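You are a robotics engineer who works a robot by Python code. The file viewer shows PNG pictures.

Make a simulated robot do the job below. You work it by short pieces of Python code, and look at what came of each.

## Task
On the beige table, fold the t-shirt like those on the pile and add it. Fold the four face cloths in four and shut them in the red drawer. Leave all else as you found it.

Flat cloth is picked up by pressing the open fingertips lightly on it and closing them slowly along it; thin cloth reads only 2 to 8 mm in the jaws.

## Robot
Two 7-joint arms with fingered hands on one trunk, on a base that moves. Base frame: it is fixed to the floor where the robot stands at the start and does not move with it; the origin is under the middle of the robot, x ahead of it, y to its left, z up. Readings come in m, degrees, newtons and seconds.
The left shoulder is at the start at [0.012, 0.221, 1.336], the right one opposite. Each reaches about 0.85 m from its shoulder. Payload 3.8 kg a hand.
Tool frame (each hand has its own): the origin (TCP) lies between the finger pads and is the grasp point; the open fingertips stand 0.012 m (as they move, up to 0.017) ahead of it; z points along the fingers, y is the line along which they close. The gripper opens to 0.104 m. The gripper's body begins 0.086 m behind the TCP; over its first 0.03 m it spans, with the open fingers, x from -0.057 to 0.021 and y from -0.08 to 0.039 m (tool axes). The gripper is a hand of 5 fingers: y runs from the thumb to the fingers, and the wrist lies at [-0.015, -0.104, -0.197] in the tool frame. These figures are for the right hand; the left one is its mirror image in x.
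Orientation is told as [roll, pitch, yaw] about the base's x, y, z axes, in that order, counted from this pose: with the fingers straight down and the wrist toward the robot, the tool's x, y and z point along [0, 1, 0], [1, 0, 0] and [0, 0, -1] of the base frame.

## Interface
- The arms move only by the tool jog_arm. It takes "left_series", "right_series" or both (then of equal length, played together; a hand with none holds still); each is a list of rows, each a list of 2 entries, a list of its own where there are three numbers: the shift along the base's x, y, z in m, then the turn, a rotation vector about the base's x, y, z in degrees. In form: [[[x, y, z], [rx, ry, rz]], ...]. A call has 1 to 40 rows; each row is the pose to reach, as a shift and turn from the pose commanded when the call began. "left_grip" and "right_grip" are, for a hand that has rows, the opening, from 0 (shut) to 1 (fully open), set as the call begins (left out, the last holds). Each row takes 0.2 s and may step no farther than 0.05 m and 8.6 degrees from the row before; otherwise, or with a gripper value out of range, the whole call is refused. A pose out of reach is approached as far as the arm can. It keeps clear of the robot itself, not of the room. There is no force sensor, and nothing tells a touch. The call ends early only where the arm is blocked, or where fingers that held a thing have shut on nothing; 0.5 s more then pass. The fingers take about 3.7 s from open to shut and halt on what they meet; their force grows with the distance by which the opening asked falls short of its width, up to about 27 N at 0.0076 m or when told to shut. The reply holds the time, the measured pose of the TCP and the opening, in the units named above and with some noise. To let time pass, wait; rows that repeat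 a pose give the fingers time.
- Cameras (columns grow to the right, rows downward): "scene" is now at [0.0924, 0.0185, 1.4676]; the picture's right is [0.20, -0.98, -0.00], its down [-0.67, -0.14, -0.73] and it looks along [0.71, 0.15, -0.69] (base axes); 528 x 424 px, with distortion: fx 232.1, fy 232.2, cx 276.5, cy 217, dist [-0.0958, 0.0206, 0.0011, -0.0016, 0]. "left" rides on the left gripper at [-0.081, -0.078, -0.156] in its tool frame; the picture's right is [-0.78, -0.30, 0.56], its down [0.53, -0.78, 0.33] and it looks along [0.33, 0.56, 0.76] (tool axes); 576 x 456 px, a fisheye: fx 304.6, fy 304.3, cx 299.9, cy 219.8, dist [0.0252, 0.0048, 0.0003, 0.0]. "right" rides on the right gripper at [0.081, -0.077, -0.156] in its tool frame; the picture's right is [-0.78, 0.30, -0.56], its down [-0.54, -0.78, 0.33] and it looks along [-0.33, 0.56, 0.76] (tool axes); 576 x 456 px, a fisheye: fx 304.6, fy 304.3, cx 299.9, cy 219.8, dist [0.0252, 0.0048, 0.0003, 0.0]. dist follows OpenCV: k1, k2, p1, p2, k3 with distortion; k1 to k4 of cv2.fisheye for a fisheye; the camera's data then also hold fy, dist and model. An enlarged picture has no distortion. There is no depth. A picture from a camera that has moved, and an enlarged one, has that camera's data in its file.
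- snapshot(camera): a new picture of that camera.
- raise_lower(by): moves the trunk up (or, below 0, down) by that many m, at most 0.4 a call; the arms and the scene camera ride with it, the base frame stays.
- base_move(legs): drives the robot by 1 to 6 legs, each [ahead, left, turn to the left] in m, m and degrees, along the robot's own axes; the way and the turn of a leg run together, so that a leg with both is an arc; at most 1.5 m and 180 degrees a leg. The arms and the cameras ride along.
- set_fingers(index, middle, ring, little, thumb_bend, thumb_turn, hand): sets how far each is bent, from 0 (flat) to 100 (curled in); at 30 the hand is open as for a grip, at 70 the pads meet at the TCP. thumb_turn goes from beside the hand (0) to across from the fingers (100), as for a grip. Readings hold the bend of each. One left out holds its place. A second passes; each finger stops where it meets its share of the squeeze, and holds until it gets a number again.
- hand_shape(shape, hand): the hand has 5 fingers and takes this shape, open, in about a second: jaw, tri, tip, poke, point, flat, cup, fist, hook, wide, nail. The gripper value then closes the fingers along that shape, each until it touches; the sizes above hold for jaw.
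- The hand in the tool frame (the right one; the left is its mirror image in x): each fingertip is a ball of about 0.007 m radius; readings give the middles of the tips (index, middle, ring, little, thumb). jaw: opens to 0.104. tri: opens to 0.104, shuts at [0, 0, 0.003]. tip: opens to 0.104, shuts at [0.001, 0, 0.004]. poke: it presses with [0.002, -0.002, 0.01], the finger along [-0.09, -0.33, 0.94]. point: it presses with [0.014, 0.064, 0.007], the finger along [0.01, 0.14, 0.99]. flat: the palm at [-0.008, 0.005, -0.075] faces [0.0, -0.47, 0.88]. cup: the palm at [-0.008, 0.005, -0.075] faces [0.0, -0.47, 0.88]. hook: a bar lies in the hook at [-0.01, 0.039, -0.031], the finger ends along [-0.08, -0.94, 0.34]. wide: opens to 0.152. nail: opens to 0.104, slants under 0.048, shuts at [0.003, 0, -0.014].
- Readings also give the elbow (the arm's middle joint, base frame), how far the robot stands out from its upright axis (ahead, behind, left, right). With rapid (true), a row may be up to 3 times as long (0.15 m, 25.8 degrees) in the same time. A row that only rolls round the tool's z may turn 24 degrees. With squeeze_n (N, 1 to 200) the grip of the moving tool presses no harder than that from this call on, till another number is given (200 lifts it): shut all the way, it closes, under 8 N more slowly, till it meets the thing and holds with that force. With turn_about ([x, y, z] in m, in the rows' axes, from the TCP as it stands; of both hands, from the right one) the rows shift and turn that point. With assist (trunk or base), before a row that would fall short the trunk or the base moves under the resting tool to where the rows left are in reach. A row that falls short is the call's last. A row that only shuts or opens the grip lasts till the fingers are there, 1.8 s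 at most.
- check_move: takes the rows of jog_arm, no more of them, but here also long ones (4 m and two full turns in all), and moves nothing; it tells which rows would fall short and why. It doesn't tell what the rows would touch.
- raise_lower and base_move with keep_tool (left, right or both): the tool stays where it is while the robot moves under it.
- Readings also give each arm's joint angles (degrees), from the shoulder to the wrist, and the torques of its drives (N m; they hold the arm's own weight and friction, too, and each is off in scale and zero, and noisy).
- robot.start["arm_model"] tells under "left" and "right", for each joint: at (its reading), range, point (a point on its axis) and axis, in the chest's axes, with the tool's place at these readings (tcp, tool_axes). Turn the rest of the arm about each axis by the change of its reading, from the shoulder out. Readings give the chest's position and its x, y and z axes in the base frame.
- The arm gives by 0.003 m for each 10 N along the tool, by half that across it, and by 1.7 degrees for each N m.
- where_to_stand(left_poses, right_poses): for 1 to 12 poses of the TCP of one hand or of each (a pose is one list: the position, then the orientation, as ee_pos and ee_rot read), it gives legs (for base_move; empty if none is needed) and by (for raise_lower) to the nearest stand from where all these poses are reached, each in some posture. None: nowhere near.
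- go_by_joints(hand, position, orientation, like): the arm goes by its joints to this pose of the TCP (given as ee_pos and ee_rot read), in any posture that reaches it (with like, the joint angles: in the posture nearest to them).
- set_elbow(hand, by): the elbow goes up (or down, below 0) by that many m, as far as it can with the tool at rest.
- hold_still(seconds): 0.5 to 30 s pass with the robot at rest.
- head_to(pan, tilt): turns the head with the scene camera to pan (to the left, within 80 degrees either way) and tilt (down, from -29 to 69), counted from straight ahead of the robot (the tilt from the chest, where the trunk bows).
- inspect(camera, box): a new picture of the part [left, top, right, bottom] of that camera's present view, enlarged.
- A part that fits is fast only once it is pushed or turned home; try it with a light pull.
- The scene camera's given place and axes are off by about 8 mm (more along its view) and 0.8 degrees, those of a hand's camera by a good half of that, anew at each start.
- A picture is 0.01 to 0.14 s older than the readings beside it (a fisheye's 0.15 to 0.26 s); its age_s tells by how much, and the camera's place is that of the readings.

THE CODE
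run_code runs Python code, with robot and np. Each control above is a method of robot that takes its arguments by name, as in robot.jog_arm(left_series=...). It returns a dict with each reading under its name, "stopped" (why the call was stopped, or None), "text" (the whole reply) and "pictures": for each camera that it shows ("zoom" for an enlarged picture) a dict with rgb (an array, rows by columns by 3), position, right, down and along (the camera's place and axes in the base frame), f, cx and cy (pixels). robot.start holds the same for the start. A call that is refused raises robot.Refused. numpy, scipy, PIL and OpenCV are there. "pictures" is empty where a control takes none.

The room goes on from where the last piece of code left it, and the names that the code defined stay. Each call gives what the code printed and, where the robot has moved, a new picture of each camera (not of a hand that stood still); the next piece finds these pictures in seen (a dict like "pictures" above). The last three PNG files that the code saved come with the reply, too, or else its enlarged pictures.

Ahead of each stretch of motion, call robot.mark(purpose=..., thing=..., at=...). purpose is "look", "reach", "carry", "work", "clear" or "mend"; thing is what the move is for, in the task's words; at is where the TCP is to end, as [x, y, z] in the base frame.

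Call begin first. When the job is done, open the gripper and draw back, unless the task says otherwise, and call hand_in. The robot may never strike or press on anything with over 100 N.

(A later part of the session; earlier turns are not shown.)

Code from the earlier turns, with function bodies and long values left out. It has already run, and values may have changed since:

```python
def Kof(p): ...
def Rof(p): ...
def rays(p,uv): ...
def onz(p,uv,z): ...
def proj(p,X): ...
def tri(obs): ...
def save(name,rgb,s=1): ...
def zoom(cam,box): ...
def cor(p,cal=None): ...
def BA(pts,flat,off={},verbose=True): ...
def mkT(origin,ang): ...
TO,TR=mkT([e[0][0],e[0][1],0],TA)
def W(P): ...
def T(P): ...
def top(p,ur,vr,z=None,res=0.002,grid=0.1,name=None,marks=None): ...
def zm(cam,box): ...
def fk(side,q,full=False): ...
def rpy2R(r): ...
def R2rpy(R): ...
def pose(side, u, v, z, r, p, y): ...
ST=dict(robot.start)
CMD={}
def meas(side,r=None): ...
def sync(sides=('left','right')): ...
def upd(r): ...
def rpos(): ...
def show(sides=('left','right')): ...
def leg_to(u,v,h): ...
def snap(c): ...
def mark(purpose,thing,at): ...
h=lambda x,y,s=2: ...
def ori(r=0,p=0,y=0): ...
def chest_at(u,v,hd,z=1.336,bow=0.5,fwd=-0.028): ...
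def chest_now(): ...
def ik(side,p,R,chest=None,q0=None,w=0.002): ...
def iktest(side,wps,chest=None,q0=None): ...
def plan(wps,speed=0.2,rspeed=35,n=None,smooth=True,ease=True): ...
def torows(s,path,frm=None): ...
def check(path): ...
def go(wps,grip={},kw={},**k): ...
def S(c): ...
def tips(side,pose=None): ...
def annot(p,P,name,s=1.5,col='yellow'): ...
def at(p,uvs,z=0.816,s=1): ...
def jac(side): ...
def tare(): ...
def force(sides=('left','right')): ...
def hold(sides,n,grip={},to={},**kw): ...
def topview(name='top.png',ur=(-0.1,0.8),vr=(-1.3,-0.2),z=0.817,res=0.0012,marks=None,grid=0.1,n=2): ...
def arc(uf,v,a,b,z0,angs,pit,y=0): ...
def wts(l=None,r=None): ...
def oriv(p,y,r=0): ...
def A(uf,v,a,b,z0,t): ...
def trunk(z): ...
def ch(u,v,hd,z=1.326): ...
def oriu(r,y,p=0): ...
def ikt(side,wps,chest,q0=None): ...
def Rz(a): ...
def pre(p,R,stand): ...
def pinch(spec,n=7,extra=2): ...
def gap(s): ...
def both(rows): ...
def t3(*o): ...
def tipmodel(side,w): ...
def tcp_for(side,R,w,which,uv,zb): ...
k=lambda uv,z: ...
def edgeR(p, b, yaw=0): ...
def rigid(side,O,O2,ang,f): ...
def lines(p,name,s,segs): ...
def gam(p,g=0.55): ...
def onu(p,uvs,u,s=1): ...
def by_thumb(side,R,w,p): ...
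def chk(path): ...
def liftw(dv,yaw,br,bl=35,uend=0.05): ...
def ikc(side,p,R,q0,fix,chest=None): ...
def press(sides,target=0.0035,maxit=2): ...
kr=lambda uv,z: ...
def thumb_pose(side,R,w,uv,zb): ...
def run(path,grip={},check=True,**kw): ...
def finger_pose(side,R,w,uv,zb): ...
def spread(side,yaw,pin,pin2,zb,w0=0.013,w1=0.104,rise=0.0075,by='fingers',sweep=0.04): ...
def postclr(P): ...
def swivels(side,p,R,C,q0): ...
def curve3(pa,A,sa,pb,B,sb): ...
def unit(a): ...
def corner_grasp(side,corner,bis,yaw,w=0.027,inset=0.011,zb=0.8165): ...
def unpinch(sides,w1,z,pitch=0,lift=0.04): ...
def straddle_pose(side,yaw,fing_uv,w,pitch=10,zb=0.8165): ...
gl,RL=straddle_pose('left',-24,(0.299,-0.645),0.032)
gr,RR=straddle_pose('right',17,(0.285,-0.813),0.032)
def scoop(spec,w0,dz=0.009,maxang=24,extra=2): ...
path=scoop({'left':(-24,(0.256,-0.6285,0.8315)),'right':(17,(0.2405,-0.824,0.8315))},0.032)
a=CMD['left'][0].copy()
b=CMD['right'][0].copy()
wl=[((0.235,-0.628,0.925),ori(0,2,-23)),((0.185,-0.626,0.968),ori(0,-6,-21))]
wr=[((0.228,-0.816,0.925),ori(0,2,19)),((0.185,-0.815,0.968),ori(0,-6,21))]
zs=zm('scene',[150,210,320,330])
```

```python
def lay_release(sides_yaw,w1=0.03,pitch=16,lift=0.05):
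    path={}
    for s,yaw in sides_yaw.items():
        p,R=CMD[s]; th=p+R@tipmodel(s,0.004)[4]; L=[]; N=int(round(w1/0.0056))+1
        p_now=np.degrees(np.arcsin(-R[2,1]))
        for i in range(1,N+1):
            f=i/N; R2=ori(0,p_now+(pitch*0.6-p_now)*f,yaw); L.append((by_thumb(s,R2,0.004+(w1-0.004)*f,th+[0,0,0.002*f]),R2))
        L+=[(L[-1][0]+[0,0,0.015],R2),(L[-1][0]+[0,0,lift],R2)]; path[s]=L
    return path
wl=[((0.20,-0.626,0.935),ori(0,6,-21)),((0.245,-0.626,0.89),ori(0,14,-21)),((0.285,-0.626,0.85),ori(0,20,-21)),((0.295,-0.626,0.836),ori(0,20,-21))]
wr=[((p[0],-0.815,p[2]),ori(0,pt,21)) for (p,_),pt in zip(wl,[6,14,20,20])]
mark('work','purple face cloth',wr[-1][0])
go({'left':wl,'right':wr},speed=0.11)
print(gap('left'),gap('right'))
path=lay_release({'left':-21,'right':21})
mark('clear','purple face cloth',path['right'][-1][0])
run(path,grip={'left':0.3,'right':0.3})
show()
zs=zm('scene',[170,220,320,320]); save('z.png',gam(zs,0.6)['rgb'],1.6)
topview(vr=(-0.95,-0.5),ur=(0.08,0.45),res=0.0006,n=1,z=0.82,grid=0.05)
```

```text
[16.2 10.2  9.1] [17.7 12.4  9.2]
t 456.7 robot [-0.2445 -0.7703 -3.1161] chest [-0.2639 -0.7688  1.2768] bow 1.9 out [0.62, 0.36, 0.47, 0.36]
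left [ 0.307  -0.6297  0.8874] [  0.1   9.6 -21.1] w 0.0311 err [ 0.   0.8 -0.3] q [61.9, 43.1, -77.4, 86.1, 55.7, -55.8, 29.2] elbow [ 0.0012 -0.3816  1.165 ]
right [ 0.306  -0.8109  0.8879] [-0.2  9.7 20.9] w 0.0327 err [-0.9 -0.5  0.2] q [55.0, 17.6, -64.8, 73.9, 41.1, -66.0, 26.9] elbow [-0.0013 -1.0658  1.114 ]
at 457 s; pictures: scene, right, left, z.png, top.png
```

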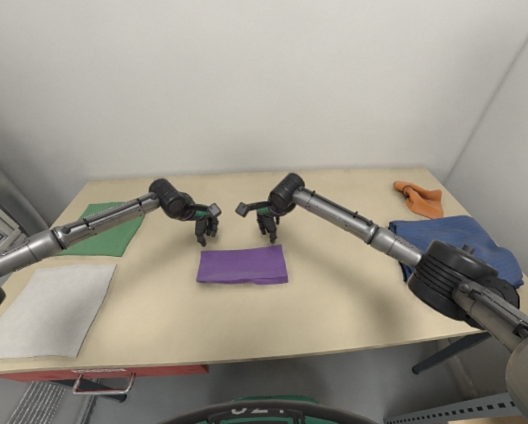

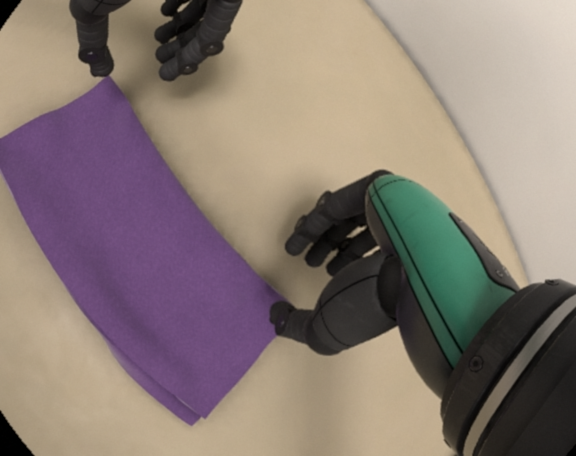

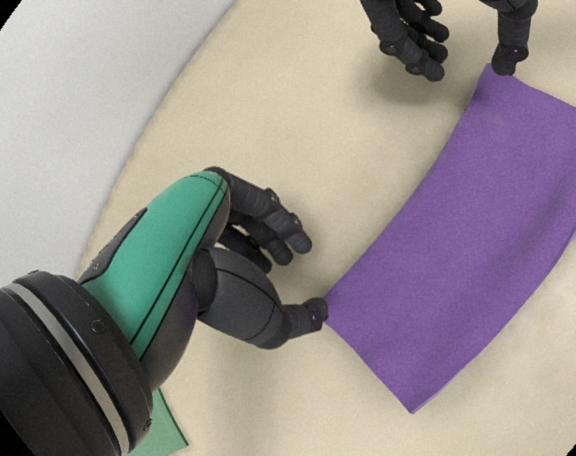

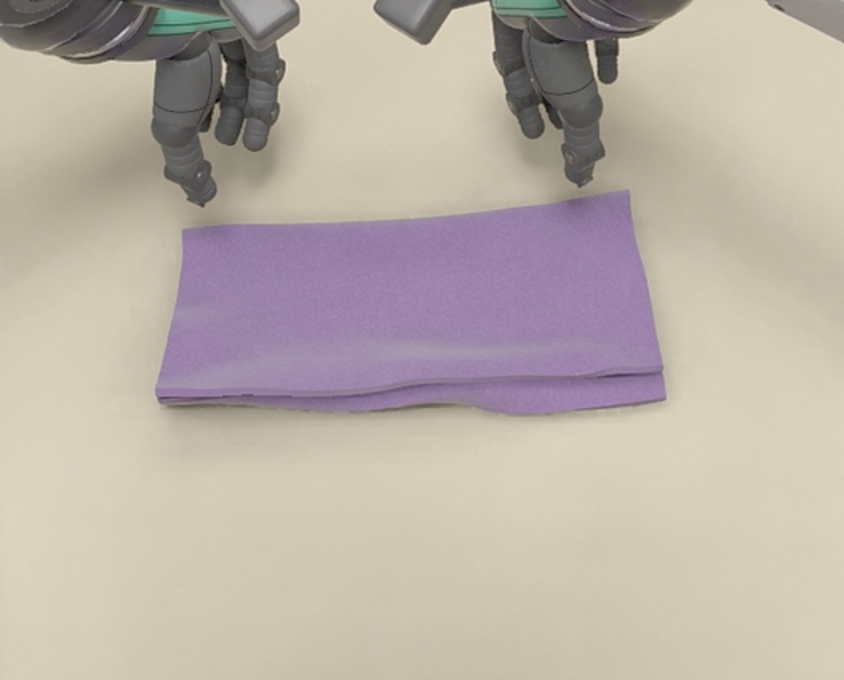

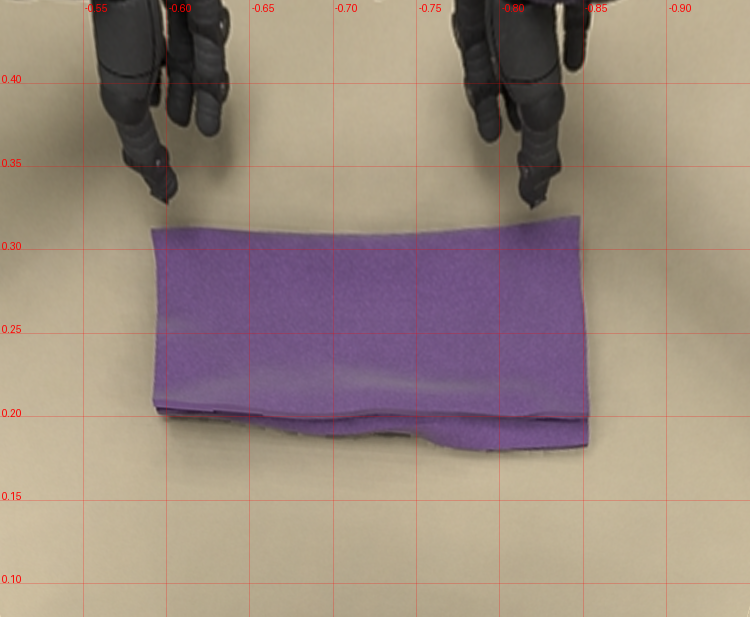

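```python
S_=(-0.25,-0.86,15); C=ch(*S_,1.277)
print('handle')
for pt in [-40,-50]:
  for u in [-0.02,-0.3]:
    print(pt,u); swivels('left',(u,-0.365,0.715),ori(0,pt,0),C,[-10,30,0,50,0,20,0])
zs=zm('scene',[0,340,230,424]); save('z.png',gam(zs,0.7)['rgb'],1.8)
```

```text
handle
-40 -0.02
   err  0 [ -8  55 -45  62  46  50  11] elb [-0.36 -0.42  1.09] wr [-0.23 -0.35  0.8 ] [0.629, 0.822, 0.857]
   err  0 [-14  50 -30  62  32  47  17] elb [-0.37 -0.44  1.08] wr [-0.23 -0.35  0.8 ] [0.629, 0.804, 0.839]
   err  0 [-19  43 -15  62  13  44  26] elb [-0.39 -0.47  1.06] wr [-0.23 -0.35  0.8 ] [0.629, 0.779, 0.814]
   err  0 [-20  34   0  62 -10  44  38] elb [-0.39 -0.5   1.04] wr [-0.23 -0.35  0.8 ] [0.629, 0.746, 0.781]
   err  0 [-19  24  15  62 -35  47  50] elb [-0.39 -0.54  1.02] wr [-0.23 -0.35  0.8 ] [0.629, 0.709, 0.744]
   err  0 [-14  14  30  62 -57  54  58] elb [-0.36 -0.57  1.  ] wr [-0.23 -0.35  0.8 ] [0.629, 0.674, 0.709]
-40 -0.3
   err  0 [-33  52 -45  42  46  87  15] elb [-0.44 -0.46  1.1 ] wr [-0.51 -0.35  0.8 ] [0.629, 0.789, 0.824]
   err  0 [-37  48 -30  42  34  84  18] elb [-0.45 -0.47  1.1 ] wr [-0.51 -0.35  0.8 ] [0.629, 0.776, 0.811]
   err  0 [-40  43 -15  42  21  82  23] elb [-0.46 -0.49  1.1 ] wr [-0.51 -0.35  0.8 ] [0.629, 0.759, 0.794]
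   err  0 [-41  37   0  42   5  81  28] elb [-0.47 -0.51  1.09] wr [-0.51 -0.35  0.8 ] [0.629, 0.74, 0.775]
   err  0 [-40  31  15  42 -11  81  33] elb [-0.47 -0.53  1.07] wr [-0.51 -0.35  0.8 ] [0.629, 0.719, 0.754]
   err  0 [-37  25  30  42 -29  83  39] elb [-0.46 -0.55  1.06] wr [-0.51 -0.35  0.8 ] [0.629, 0.699, 0.734]
-50 -0.02
   err  0 [ -4  46 -45  47  40  65  16] elb [-0.34 -0.45  1.06] wr [-0.24 -0.35  0.76] [0.629, 0.794, 0.829]
   err  0 [ -8  42 -30  47  26  63  20] elb [-0.35 -0.47  1.05] wr [-0.24 -0.35  0.76] [0.629, 0.778, 0.813]
   err  0 [-11  37 -15  47  10  61  26] elb [-0.36 -0.49  1.04] wr [-0.24 -0.35  0.76] [0.629, 0.759, 0.794]
   err  0 [-12  30   0  47  -8  61  33] elb [-0.36 -0.51  1.02] wr [-0.24 -0.35  0.76] [0.629, 0.736, 0.771]
   err  0 [-11  23  15  47 -27  63  40] elb [-0.35 -0.53  1.01] wr [-0.24 -0.35  0.76] [0.629, 0.711, 0.746]
   err  0 [ -8  16  30  47 -46  67  46] elb [-0.34 -0.56  1.  ] wr [-0.24 -0.35  0.76] [0.629, 0.689, 0.724]
-50 -0.3
   err  7 [-19  37 -45  11  41 104  25] elb [-0.39 -0.51  1.04] wr [-0.51 -0.36  0.77] [0.629, 0.739, 0.774]
   err  7 [-20  36 -30  11  27 103  26] elb [-0.39 -0.51  1.04] wr [-0.51 -0.36  0.77] [0.629, 0.739, 0.774]
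   err  7 [-20  34 -15  11  12 103  28] elb [-0.39 -0.51  1.04] wr [-0.51 -0.36  0.77] [0.629, 0.739, 0.774]
   err  7 [-21  33   0  11  -2 103  29] elb [-0.39 -0.51  1.04] wr [-0.51 -0.36  0.77] [0.629, 0.739, 0.774]
   err  7 [-20  31  15  11 -17 103  30] elb [-0.39 -0.51  1.04] wr [-0.51 -0.36  0.77] [0.629, 0.739, 0.774]
   err  7 [-20  30  30  11 -32 103  32] elb [-0.39 -0.51  1.04] wr [-0.51 -0.36  0.77] [0.629, 0.739, 0.774]
at 457 s; pictures: z.png
```

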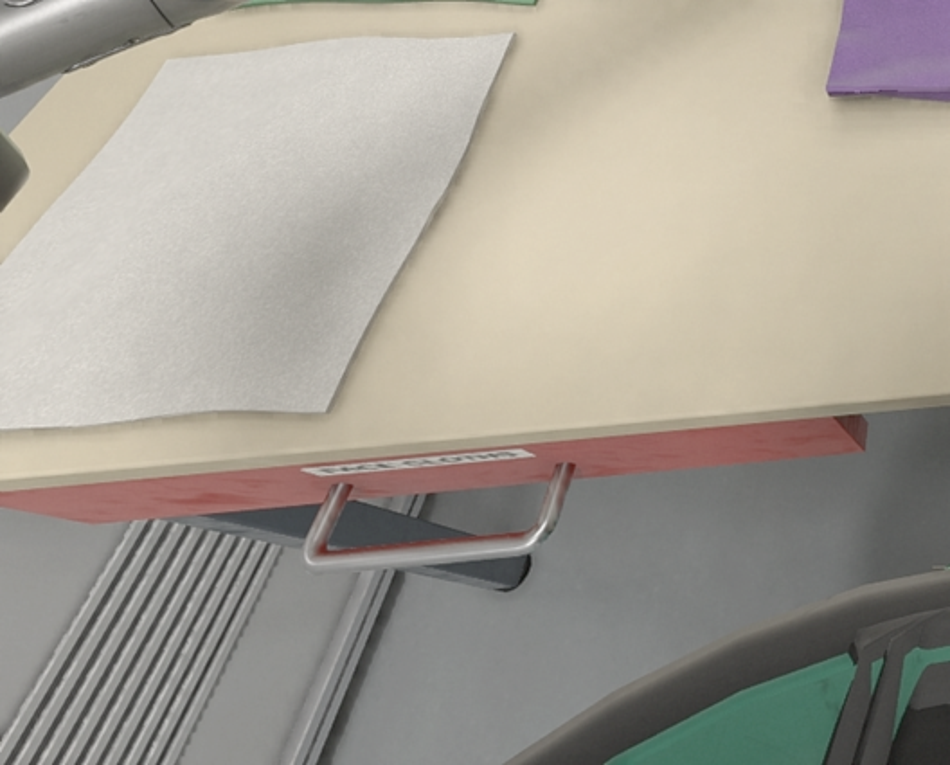

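```python
mark('reach','red drawer',(-0.02,-0.365,0.72))
upd(robot.base_move(legs=[leg_to(*S_)])); sync(); print(ST['stopped'])
upd(robot.head_to(pan=28,tilt=55)); show()
zs=zm('scene',[130,170,330,330]); save('z.png',gam(zs,0.7)['rgb'],1.7)
```

```text
None
t 459.6 robot [-0.2489 -0.8604 15.1839] chest [-0.2676 -0.8644  1.2768] bow 1.9 out [0.62, 0.37, 0.47, 0.36]
left [ 0.2304 -0.5537  0.8875] [-0.   9.7 -2.8] w 0.0311 err [ 0.9 -2.2  0.3] q [62.0, 43.1, -77.3, 86.2, 55.9, -55.9, 29.1] elbow [-0.1374 -0.4141  1.1651]
right [ 0.2865 -0.7249  0.8876] [-0.2  9.8 39.2] w 0.0327 err [ 0.5 -2.1  0. ] q [55.1, 17.4, -64.8, 73.8, 41.2, -66.1, 26.8] elbow [ 0.0748 -1.0637  1.114 ]
at 460 s; pictures: scene, right, left, z.png
```

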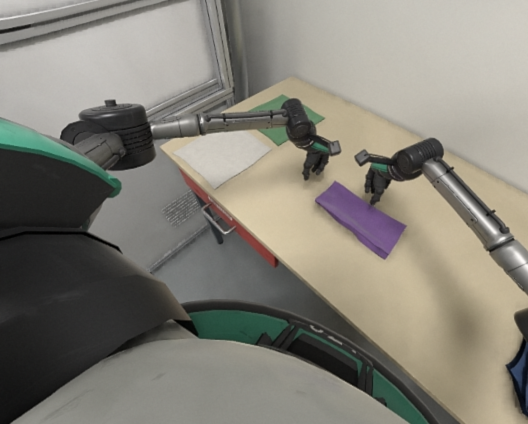

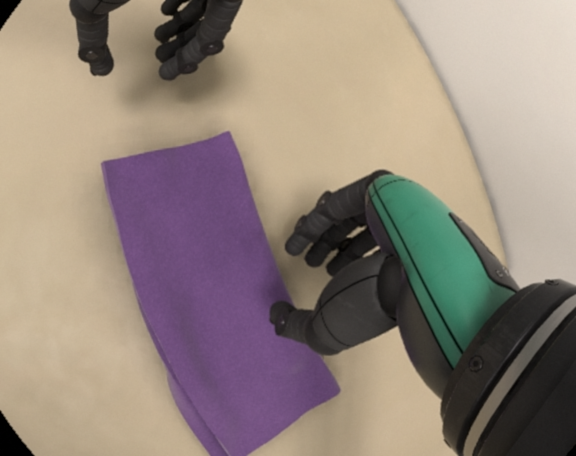

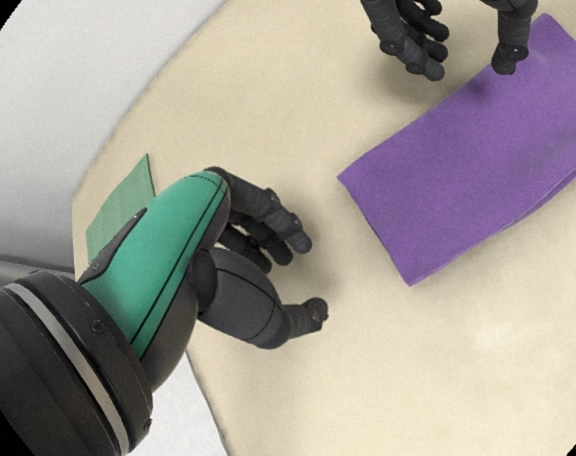

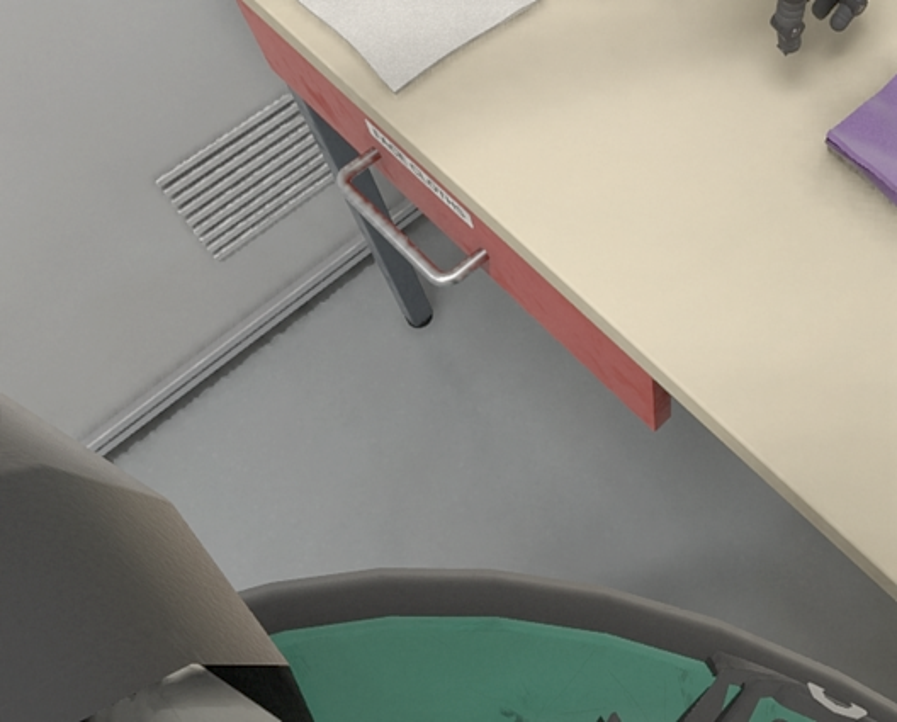

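```python
zs_h=zs
print('bar',at(zs_h,[(345,185),(441,281)],0.72,1.7),'legs',at(zs_h,[(378,154),(485,255)],0.72,1.7))
print('bar z 0.73',at(zs_h,[(345,185),(441,281)],0.73,1.7),at(zs_h,[(378,154),(485,255)],0.73,1.7))
print('front low right',at(zs_h,[(656,430)],0.67,1.7))
def jpath(side,q0,q1,n=10):
    c,Rc=chest_now()
    for f in np.linspace(0,1,n+1):
        q=np.array(q0)*(1-f)+np.array(q1)*f; t,R,P=fk(side,q,True); print(np.round(Rc@t+c,3),np.round((Rc@R)[:,2],2),'wr',np.round(Rc@P[5]+c,2),'elb',np.round(Rc@P[3]+c,2))
qa=ikt('left',[((0.1,-0.48,0.92),ori(0,0,0)),((-0.08,-0.42,0.92),ori(0,-5,5))],chest_now())
qb=ikt('left',[((-0.10,-0.37,0.745),ori(0,-42,0))],chest_now(),[-19,43,-15,62,13,44,26])
jpath('left',qa,qb)
```

```text
bar [[-0.038  -0.3017  0.72  ]
 [-0.04   -0.4283  0.72  ]] legs [[-0.0002 -0.2959  0.72  ]
 [-0.0015 -0.435   0.72  ]]
bar z 0.73 [[-0.0401 -0.3093  0.73  ]
 [-0.0421 -0.434   0.73  ]] [[-0.0029 -0.3036  0.73  ]
 [-0.0042 -0.4406  0.73  ]]
front low right [[ 0.0024 -0.617   0.67  ]]
  l [ 0.1  -0.48  0.92] err 0mm 0deg [ 55  79 -78 118  47 -41  41] elb [-0.29 -0.35  1.23] wr [-0.   -0.46  1.12]
  l [-0.08 -0.42  0.92] err 0mm 0deg [  65  117 -108  135   28  -15   48] elb [-0.46 -0.4   1.32] wr [-0.2  -0.42  1.11]
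  l [-0.1   -0.37   0.745] err 0mm 0deg [-37  46  -5  72  17  50  23] elb [-0.45 -0.47  1.1 ] wr [-0.31 -0.35  0.82]
[-0.08 -0.42  0.92] [ 0.09  0.01 -1.  ] wr [-0.2  -0.42  1.11] elb [-0.46 -0.4   1.32]
[-0.049 -0.412  0.912] [ 0.13  0.04 -0.99] wr [-0.18 -0.4   1.1 ] elb [-0.42 -0.38  1.32]
[-0.014 -0.42   0.902] [ 0.19  0.02 -0.98] wr [-0.15 -0.39  1.08] elb [-0.39 -0.37  1.3 ]
[ 0.02  -0.437  0.89 ] [ 0.26 -0.03 -0.97] wr [-0.12 -0.38  1.06] elb [-0.36 -0.36  1.28]
[ 0.048 -0.457  0.878] [ 0.34 -0.11 -0.94] wr [-0.1  -0.38  1.03] elb [-0.34 -0.35  1.25]
[ 0.068 -0.473  0.865] [ 0.41 -0.18 -0.89] wr [-0.09 -0.38  0.99] elb [-0.33 -0.36  1.21]
[ 0.076 -0.477  0.849] [ 0.49 -0.23 -0.84] wr [-0.09 -0.38  0.96] elb [-0.34 -0.37  1.18]
[ 0.069 -0.467  0.829] [ 0.57 -0.25 -0.79] wr [-0.11 -0.37  0.92] elb [-0.35 -0.39  1.14]
[ 0.04  -0.443  0.803] [ 0.63 -0.21 -0.75] wr [-0.16 -0.37  0.88] elb [-0.38 -0.41  1.12]
[-0.014 -0.408  0.773] [ 0.67 -0.13 -0.73] wr [-0.22 -0.36  0.85] elb [-0.41 -0.44  1.1 ]
[-0.1   -0.37   0.745] [ 0.67  0.   -0.74] wr [-0.31 -0.35  0.82] elb [-0.45 -0.47  1.1 ]
at 460 s; pictures: none, as the robot has not moved
```

```python
mark('reach','red drawer',(-0.02,-0.365,0.72))
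upd(robot.set_elbow(hand='left',by=-0.14)); sync(['left']); show(['left'])
qa=ikt('left',[((0.1,-0.47,0.90),ori(0,0,8)),((-0.07,-0.39,0.88),ori(0,-8,15))],chest_now())
qb=ikt('left',[((-0.10,-0.37,0.745),ori(0,-42,0))],chest_now(),[-30,38,5,72,0,50,30])
jpath('left',qa,qb,6)
```

```text
t 461.5 robot [-0.2489 -0.8604 15.1839] chest [-0.2676 -0.8644  1.2768] bow 1.9 out [0.62, 0.37, 0.35, 0.36]
left [ 0.23   -0.5536  0.8868] [-0.1  9.7 -2.7] w 0.0311 err [0. 0. 0.] q [26.9, 11.8, -14.6, 86.1, 19.4, -80.3, -3.9] elbow [-0.1598 -0.5514  1.027 ]
  l [ 0.1  -0.47  0.9 ] err 0mm 0deg [ -3  17   7 117  23 -76  -6] elb [-0.31 -0.55  1.  ] wr [-0.01 -0.47  1.1 ]
  l [-0.07 -0.39  0.88] err 0mm 0deg [-33   7  38 128  46 -60 -29] elb [-0.44 -0.63  1.03] wr [-0.2  -0.41  1.06]
  l [-0.1   -0.37   0.745] err 0mm 0deg [-38  38   5  72   1  49  32] elb [-0.45 -0.5   1.08] wr [-0.31 -0.35  0.82]
[-0.07 -0.39  0.88] [ 0.13  0.04 -0.99] wr [-0.2  -0.41  1.06] elb [-0.44 -0.63  1.03]
[-0.055 -0.346  0.844] [ 0.19  0.14 -0.97] wr [-0.19 -0.4   1.01] elb [-0.45 -0.61  1.03]
[-0.046 -0.313  0.815] [ 0.26  0.25 -0.93] wr [-0.19 -0.39  0.96] elb [-0.45 -0.58  1.04]
[-0.042 -0.298  0.794] [ 0.37  0.32 -0.87] wr [-0.21 -0.39  0.92] elb [-0.45 -0.56  1.05]
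[-0.045 -0.304  0.776] [ 0.5   0.32 -0.81] wr [-0.23 -0.38  0.88] elb [-0.46 -0.54  1.06]
[-0.061 -0.33   0.76 ] [ 0.61  0.22 -0.76] wr [-0.26 -0.37  0.84] elb [-0.46 -0.52  1.07]
[-0.1   -0.37   0.745] [ 0.67 -0.   -0.74] wr [-0.31 -0.35  0.82] elb [-0.45 -0.5   1.08]
at 462 s; pictures: scene
```

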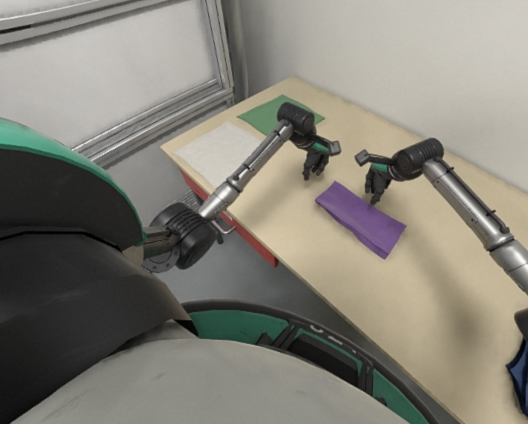

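```python
go({'left':[((0.08,-0.47,0.90),ori(0,3,10)),((-0.12,-0.385,0.87),ori(0,-3,25))]},grip={'left':0.4},speed=0.22)
show(['left'])
qa=np.array(ST['left_joint angles'])
qb=ikt('left',[((-0.115,-0.368,0.74),ori(0,-45,0))],chest_now(),[-35,42,-5,70,10,50,28])
jpath('left',qa,qb,6)
```

```text
t 464.0 robot [-0.2489 -0.8604 15.1839] chest [-0.2679 -0.8642  1.2769] bow 1.9 out [0.62, 0.37, 0.49, 0.36]
left [-0.1206 -0.3843  0.8715] [ 0.1 -3.  25. ] w 0.0403 err [-0.6  0.7  1.5] q [-45.9, 12.1, 37.8, 131.1, 41.3, -53.8, -10.8] elbow [-0.4952 -0.6158  1.069 ]
  l [-0.115 -0.368  0.74 ] err 0mm 0deg [-36  41  -3  66  10  57  26] elb [-0.45 -0.49  1.08] wr [-0.33 -0.35  0.81]
[-0.121 -0.384  0.872] [ 0.05  0.02 -1.  ] wr [-0.23 -0.42  1.06] elb [-0.5  -0.62  1.07]
[-0.092 -0.351  0.834] [ 0.17  0.11 -0.98] wr [-0.22 -0.41  1.01] elb [-0.49 -0.59  1.07]
[-0.072 -0.331  0.802] [ 0.29  0.19 -0.94] wr [-0.22 -0.4   0.95] elb [-0.48 -0.57  1.07]
[-0.062 -0.323  0.776] [ 0.41  0.24 -0.88] wr [-0.23 -0.4   0.9 ] elb [-0.47 -0.55  1.07]
[-0.064 -0.328  0.757] [ 0.53  0.24 -0.81] wr [-0.25 -0.39  0.86] elb [-0.46 -0.53  1.07]
[-0.08  -0.345  0.745] [ 0.64  0.16 -0.75] wr [-0.29 -0.38  0.82] elb [-0.46 -0.5   1.08]
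[-0.115 -0.368  0.74 ] [ 0.71 -0.   -0.71] wr [-0.33 -0.35  0.81] elb [-0.45 -0.49  1.08]
at 464 s; pictures: scene, left
```

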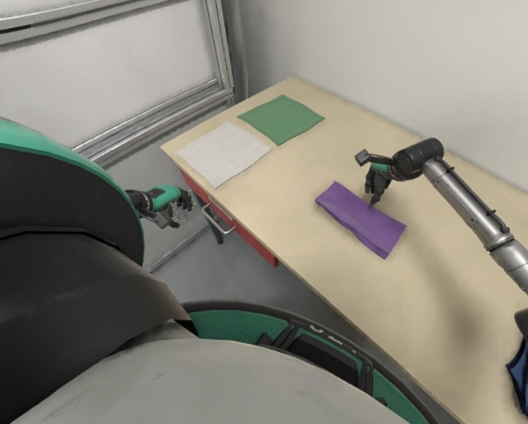

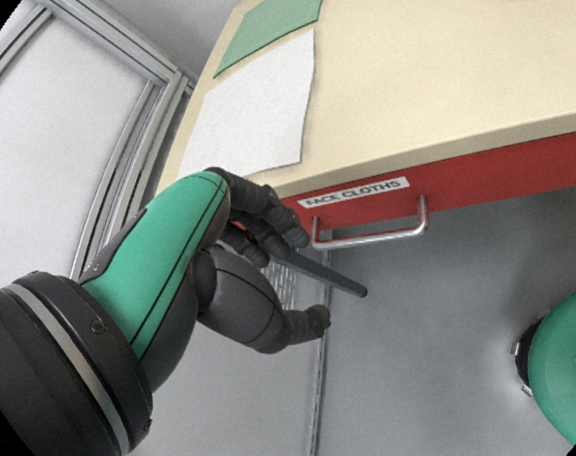

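```python
zL=zm('left',[290,170,450,290]); save('left.png',gam(zL,0.7)['rgb'],1.3)
pL=snap('left'); pS=snap('scene')
print(t3((zs_h,345,185,1.7),(pL,316,245,1)), t3((zs_h,441,281,1.7),(pL,422,229,1)))
print(t3((zs_h,378,154,1.7),(pL,316,218,1)), t3((zs_h,485,255,1.7),(pL,422,196,1)))
def gbj(side,p,R,like=None):
    q=pose(side,p,R); kw={'like':[float(x) for x in like]} if like is not None else {}
    r=upd(robot.go_by_joints(hand=side,position=q[:3],orientation=q[3:],**kw)); sync([side]); print(r['stopped']); return r
tgt=((-0.14,-0.368,0.745),ori(0,-45,0))
qb=ikt('left',[tgt],chest_now(),[-36,41,-3,66,10,57,26]); jpath('left',ST['left_joint angles'],qb,6)
```

```text
(array([-0.0331, -0.2858,  0.7042]), [0.0032, 0.0032]) (array([-0.0392, -0.428 ,  0.7209]), [0.0011, 0.0011])
(array([ 0.0028, -0.2873,  0.7125]), [0.0023, 0.0023]) (array([ 0.0014, -0.431 ,  0.7162]), [0.0022, 0.0022])
  l [-0.14  -0.368  0.745] err 0mm 0deg [-40  42  -1  67  11  59  26] elb [-0.46 -0.49  1.09] wr [-0.35 -0.35  0.81]
[-0.121 -0.384  0.872] [ 0.05  0.02 -1.  ] wr [-0.23 -0.42  1.06] elb [-0.5  -0.62  1.07]
[-0.096 -0.35   0.834] [ 0.17  0.11 -0.98] wr [-0.23 -0.41  1.01] elb [-0.49 -0.59  1.07]
[-0.081 -0.328  0.802] [ 0.28  0.2  -0.94] wr [-0.23 -0.4   0.95] elb [-0.49 -0.57  1.07]
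[-0.075 -0.32   0.777] [ 0.4   0.25 -0.88] wr [-0.24 -0.4   0.9 ] elb [-0.48 -0.55  1.07]
[-0.081 -0.325  0.759] [ 0.53  0.25 -0.81] wr [-0.27 -0.39  0.86] elb [-0.47 -0.53  1.08]
[-0.101 -0.343  0.748] [ 0.64  0.16 -0.75] wr [-0.31 -0.37  0.83] elb [-0.47 -0.51  1.08]
[-0.14  -0.368  0.745] [ 0.71 -0.   -0.71] wr [-0.35 -0.35  0.81] elb [-0.46 -0.49  1.09]
at 464 s; pictures: left.png
```

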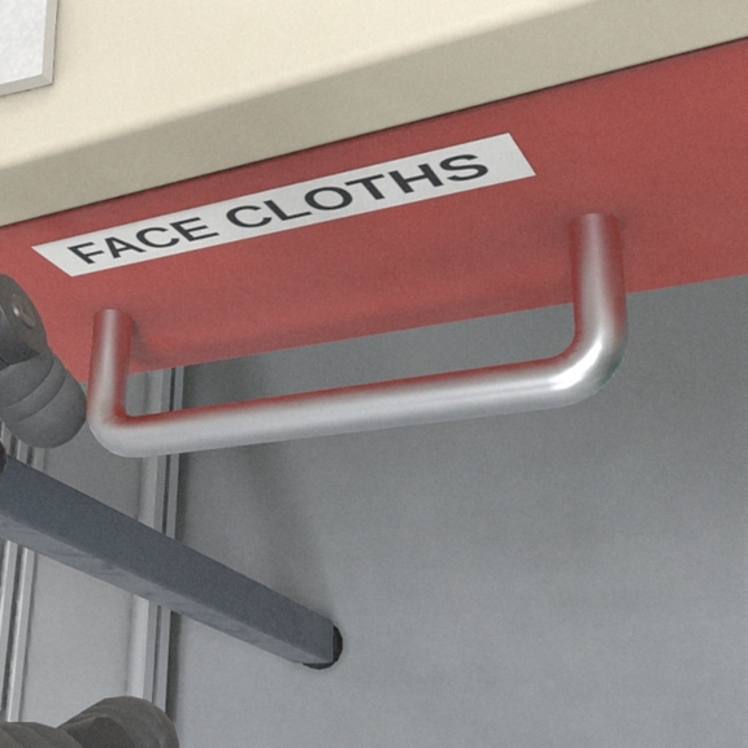

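```python
def gbj(side,p,R,like=None):
    kw={'like':[float(x) for x in like]} if like is not None else {}
    r=upd(robot.go_by_joints(hand=side,position=[float(x) for x in W(p)],orientation=[float(x) for x in R2rpy(TR@R)],**kw)); sync([side]); print(r['stopped']); return r
mark('reach','red drawer',(-0.031,-0.37,0.709))
gbj('left',*tgt,like=qb); show(['left'])
RL=ori(0,-50,0)
go({'left':[((-0.075,-0.37,0.735),RL),((-0.055,-0.37,0.727),RL)]},grip={'left':0.28},speed=0.1)
show(['left'])
zL=zm('left',[220,170,440,390]); save('left.png',gam(zL,0.7)['rgb'],1.2)
zs=zm('scene',[170,170,270,260]); save('z.png',gam(zs,0.7)['rgb'],1.5)
```

```text
None
t 466.9 robot [-0.2489 -0.8604 15.1839] chest [-0.2678 -0.8645  1.2766] bow 1.9 out [0.62, 0.37, 0.58, 0.36]
left [-0.1394 -0.3682  0.7445] [ -0.3 -45.    0.1] w 0.0403 err [0. 0. 0.] q [-39.6, 41.6, -0.8, 66.6, 10.9, 59.3, 26.1] elbow [-0.4575 -0.4868  1.0919]
t 469.0 robot [-0.2489 -0.8604 15.1839] chest [-0.2677 -0.8644  1.2766] bow 1.9 out [0.62, 0.37, 0.55, 0.36]
left [-0.0554 -0.3696  0.7274] [  0.1 -50.    0.1] w 0.0313 err [-0.4  0.4  0.4] q [-21.4, 36.8, -7.6, 55.4, 7.3, 60.0, 26.5] elbow [-0.3982 -0.4926  1.047 ]
at 469 s; pictures: scene, left, left.png, z.png
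```

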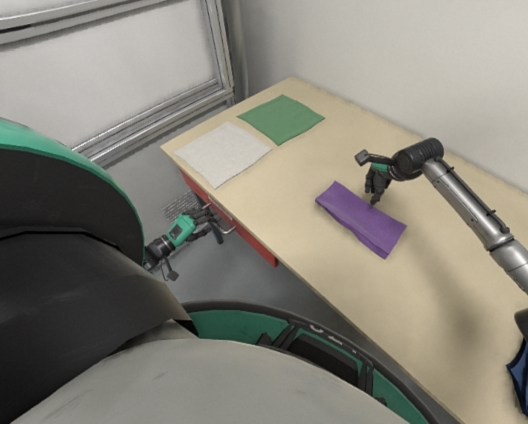

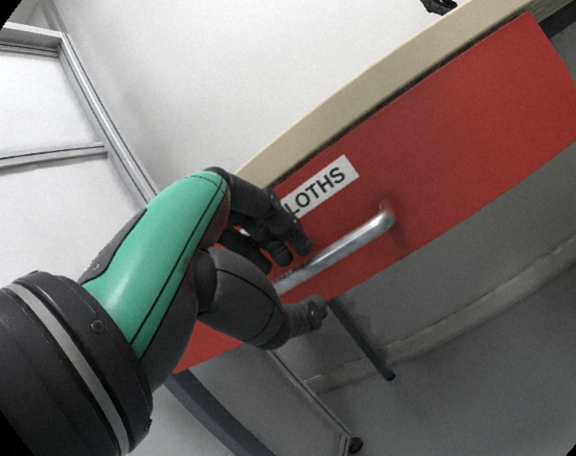

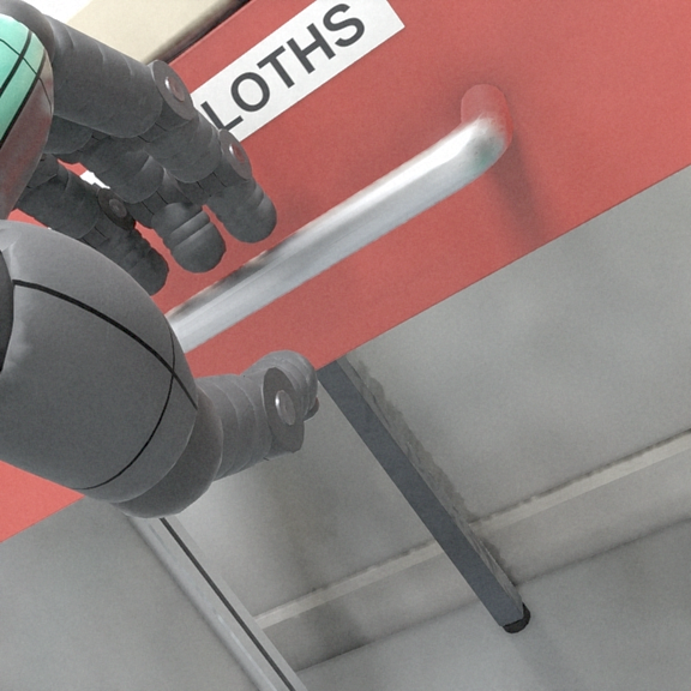

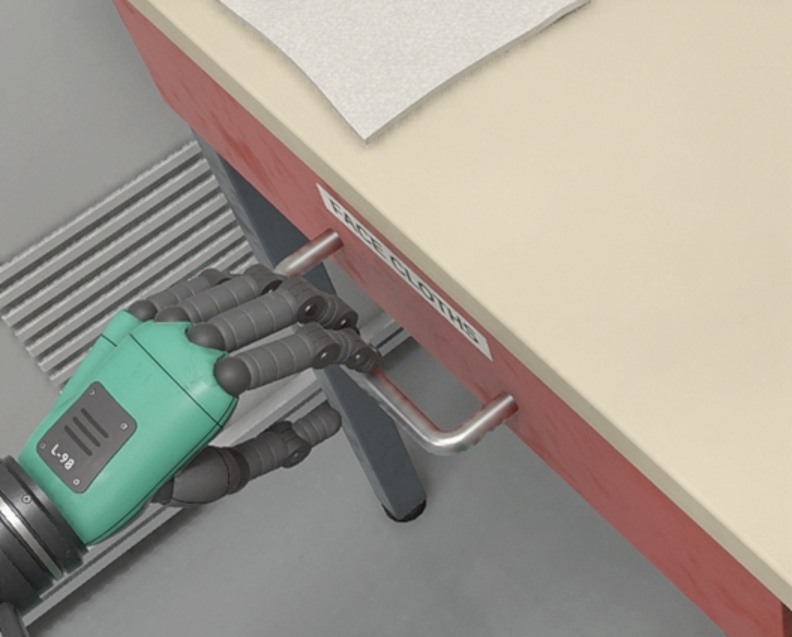

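```python
X,e_=t3((zL,482,135,1.2),(zs,447,441,1.5)); print(X,e_)
tc=np.array([X[0]+0.0075,-0.37,X[2]-0.0065]); print(tc)
if abs(X[0]+0.037)<0.007 and abs(X[2]-0.716)<0.008:
    go({'left':[(tc,RL)]},speed=0.06)
    show(['left']); tare()
    hold(['left'],6,grip={'left':0}); show(['left']); print(gap('left'),ST['left_bend'])
zL=zm('left',[220,170,440,390]); save('left.png',gam(zL,0.7)['rgb'],1.2)
zs=zm('scene',[170,170,270,260]); save('z.png',gam(zs,0.7)['rgb'],1.5)
```

```text
[-0.0372 -0.433   0.7269] [0.0001, 0.0001]
[-0.0297 -0.37    0.7204]
at 469 s; pictures: left.png, z.png
```

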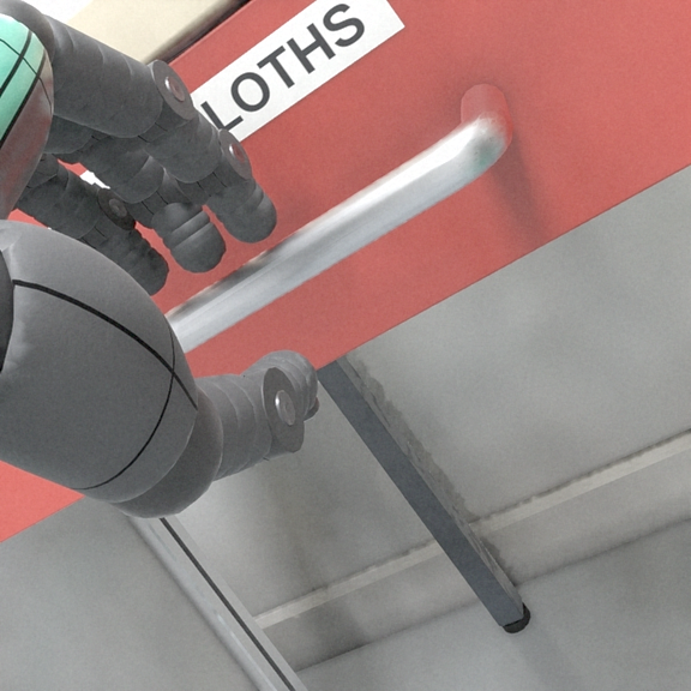

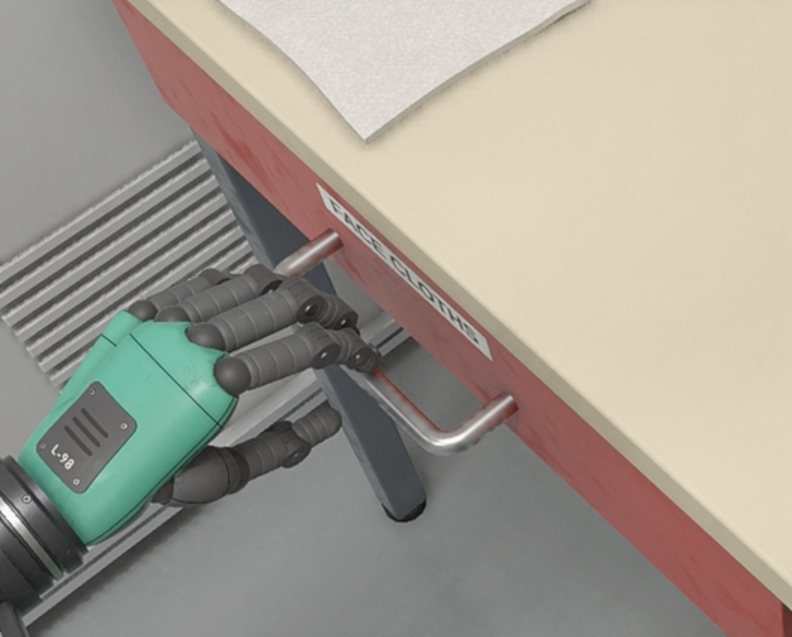

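```python
go({'left':[((-0.04,-0.37,0.727),RL),(tc,RL)]},speed=0.06)
show(['left']); tare()
hold(['left'],6,grip={'left':0}); show(['left']); print(gap('left'),ST['left_bend'])
zL=zm('left',[220,170,440,390]); save('left.png',gam(zL,0.7)['rgb'],1.2)
zs=zm('scene',[170,170,270,260]); save('z.png',gam(zs,0.7)['rgb'],1.5)
```

```text
t 470.3 robot [-0.2489 -0.8604 15.1839] chest [-0.2677 -0.8643  1.2766] bow 1.9 out [0.62, 0.37, 0.54, 0.36]
left [-0.0304 -0.3695  0.7206] [  0.1 -50.    0.1] w 0.0313 err [-0.7  0.5  0.2] q [-16.1, 35.6, -9.7, 51.8, 5.9, 59.2, 27.0] elbow [-0.3768 -0.4927  1.0379]
t 473.2 robot [-0.2489 -0.8604 15.1839] chest [-0.2672 -0.8635  1.2765] bow 1.9 out [0.62, 0.37, 0.55, 0.36]
left [-0.0297 -0.3692  0.7189] [  0.3 -50.   -0.3] w 0.0 err [-0.   0.8 -1.5] q [-15.6, 35.5, -9.9, 51.1, 5.7, 59.6, 26.9] elbow [-0.3749 -0.4935  1.0371]
[8.  4.6 7.5] [71.0, 73.0, 71.0, 70.0, 69.0, 100.0]
at 473 s; pictures: scene, left, left.png, z.png
```

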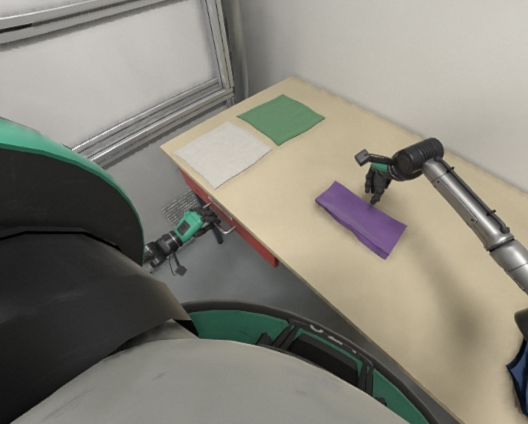

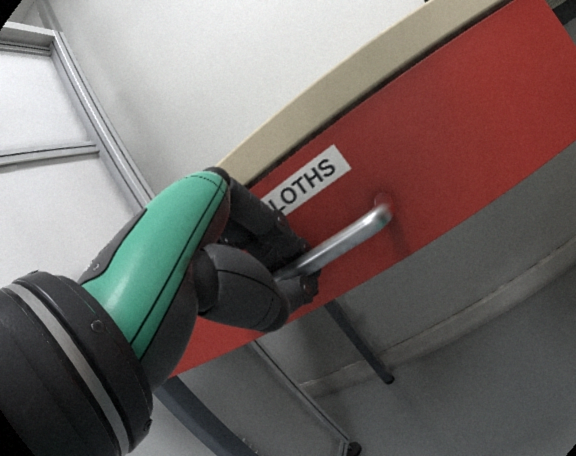

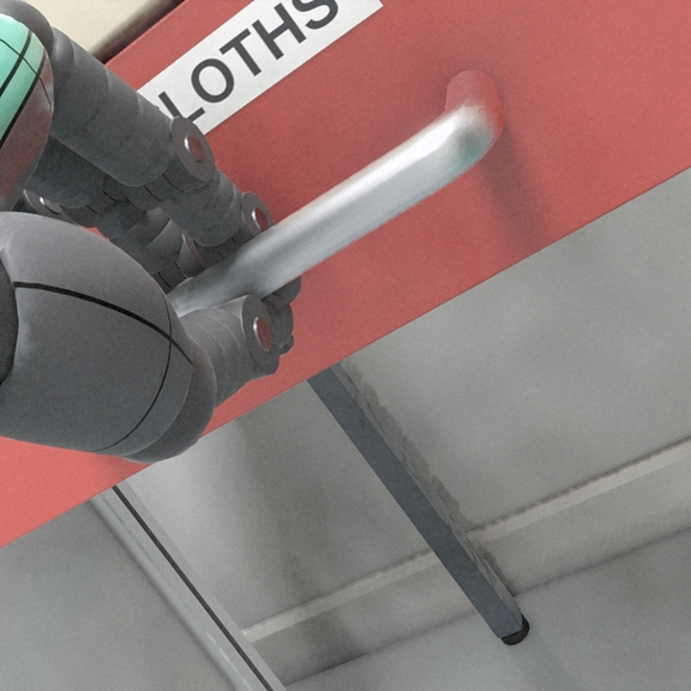

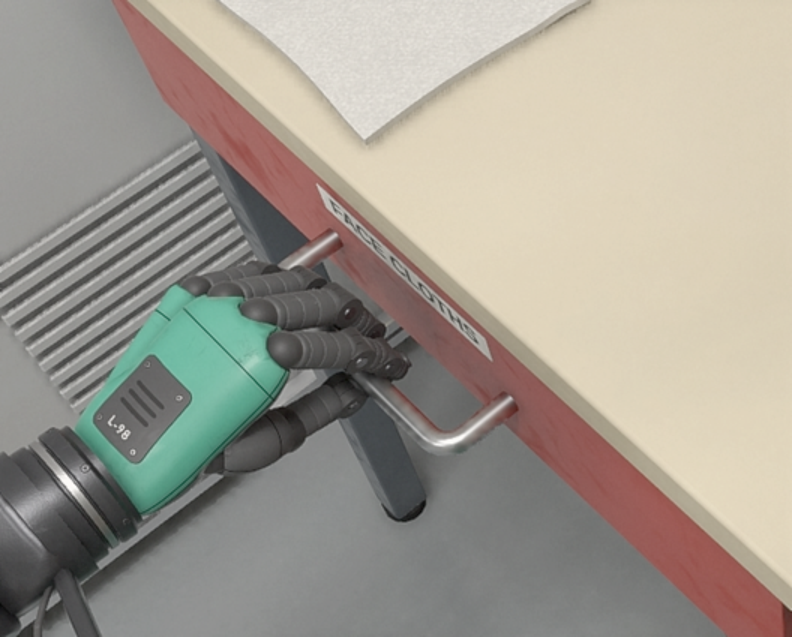

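```python
mark('work','red drawer',tc+[-0.14,0,0])
go({'left':[(tc+[-0.14,0,-0.001],ori(0,-46,0))]},speed=0.07)
show(['left']); print(gap('left'))
zs=zm('scene',[130,150,300,300]); save('z.png',gam(zs,0.7)['rgb'],1.6)
```

```text
t 476.0 robot [-0.249  -0.8604 15.1839] chest [-0.2674 -0.8632  1.2765] bow 1.9 out [0.62, 0.37, 0.58, 0.36]
left [-0.168  -0.3681  0.7193] [  0.2 -46.3  -0.3] w 0.0 err [ 1.7  1.9 -0.1] q [-33.7, 38.7, -4.3, 53.7, 8.9, 68.8, 25.7] elbow [-0.4417 -0.4957  1.072 ]
[8.  4.6 7.4]
at 476 s; pictures: scene, left, z.png
```

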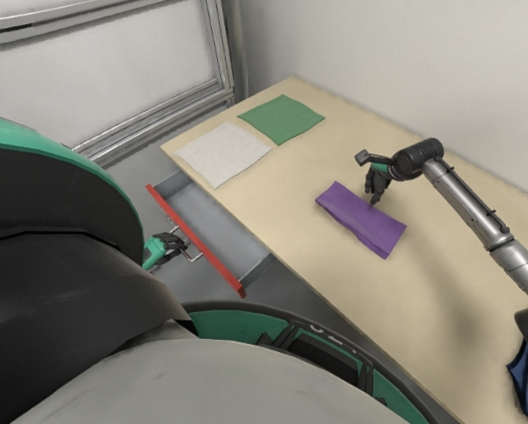

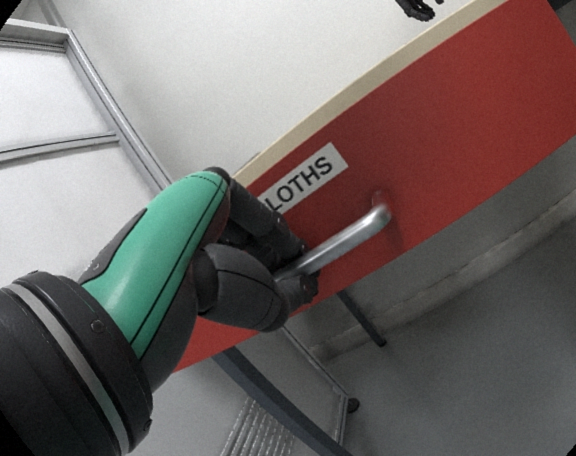

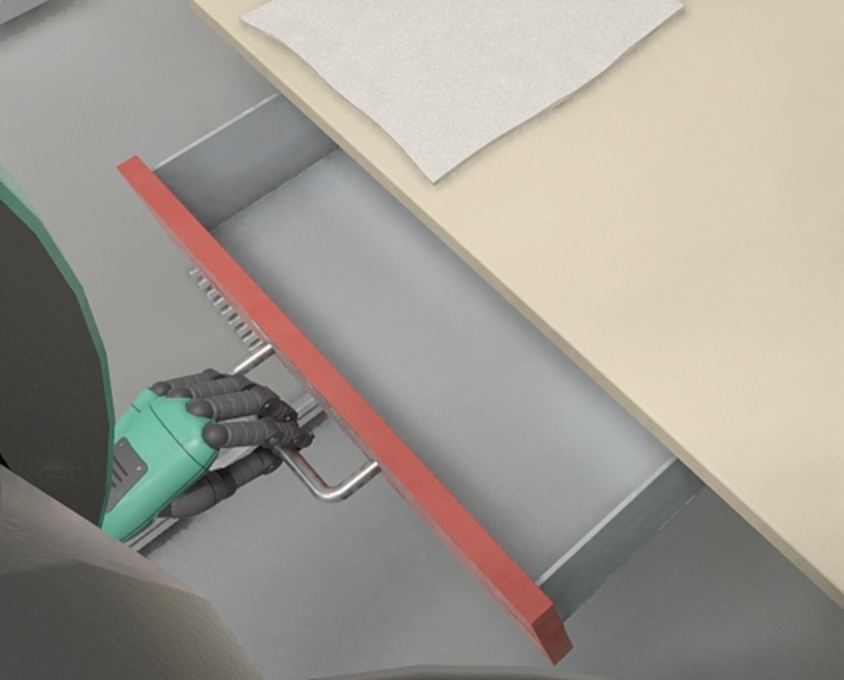

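```python
RL=ori(0,-41,0); p1=tc+[-0.25,0,-0.002]
mark('work','red drawer',p1)
go({'left':[(p1,RL)]},speed=0.08)
show(['left']); print(gap('left'))
mark('clear','red drawer',p1+[-0.04,0,0.06])
path=plan({'left':[(p1+[-0.012,0,0.012],RL),(p1+[-0.042,0,0.05],ori(0,-38,0))]},speed=0.08)
path['left']=[CMD['left']]*5+path['left']
run(path,grip={'left':0.3}); show(['left'])
zs=zm('scene',[110,150,300,330]); save('z.png',gam(zs,0.7)['rgb'],1.6)
```

```text
t 478.0 robot [-0.249  -0.8604 15.1839] chest [-0.2675 -0.8637  1.2766] bow 1.9 out [0.62, 0.37, 0.61, 0.36]
left [-0.2781 -0.3669  0.7189] [  0.2 -41.2  -0.2] w 0.0 err [1.5 3.1 0.5] q [-42.4, 39.4, -2.6, 47.5, 9.4, 77.5, 25.8] elbow [-0.4688 -0.4997  1.0929]
[8.1 4.9 8. ]
t 481.6 robot [-0.2489 -0.8604 15.1839] chest [-0.2675 -0.8644  1.2765] bow 1.9 out [0.62, 0.37, 0.62, 0.36]
left [-0.3225 -0.3687  0.7692] [  0.3 -38.   -0.1] w 0.0336 err [-0.9  1.3  0.8] q [-62.8, 42.8, 6.3, 64.0, 14.4, 73.5, 24.2] elbow [-0.5139 -0.495   1.158 ]
at 482 s; pictures: scene, left, z.png
```

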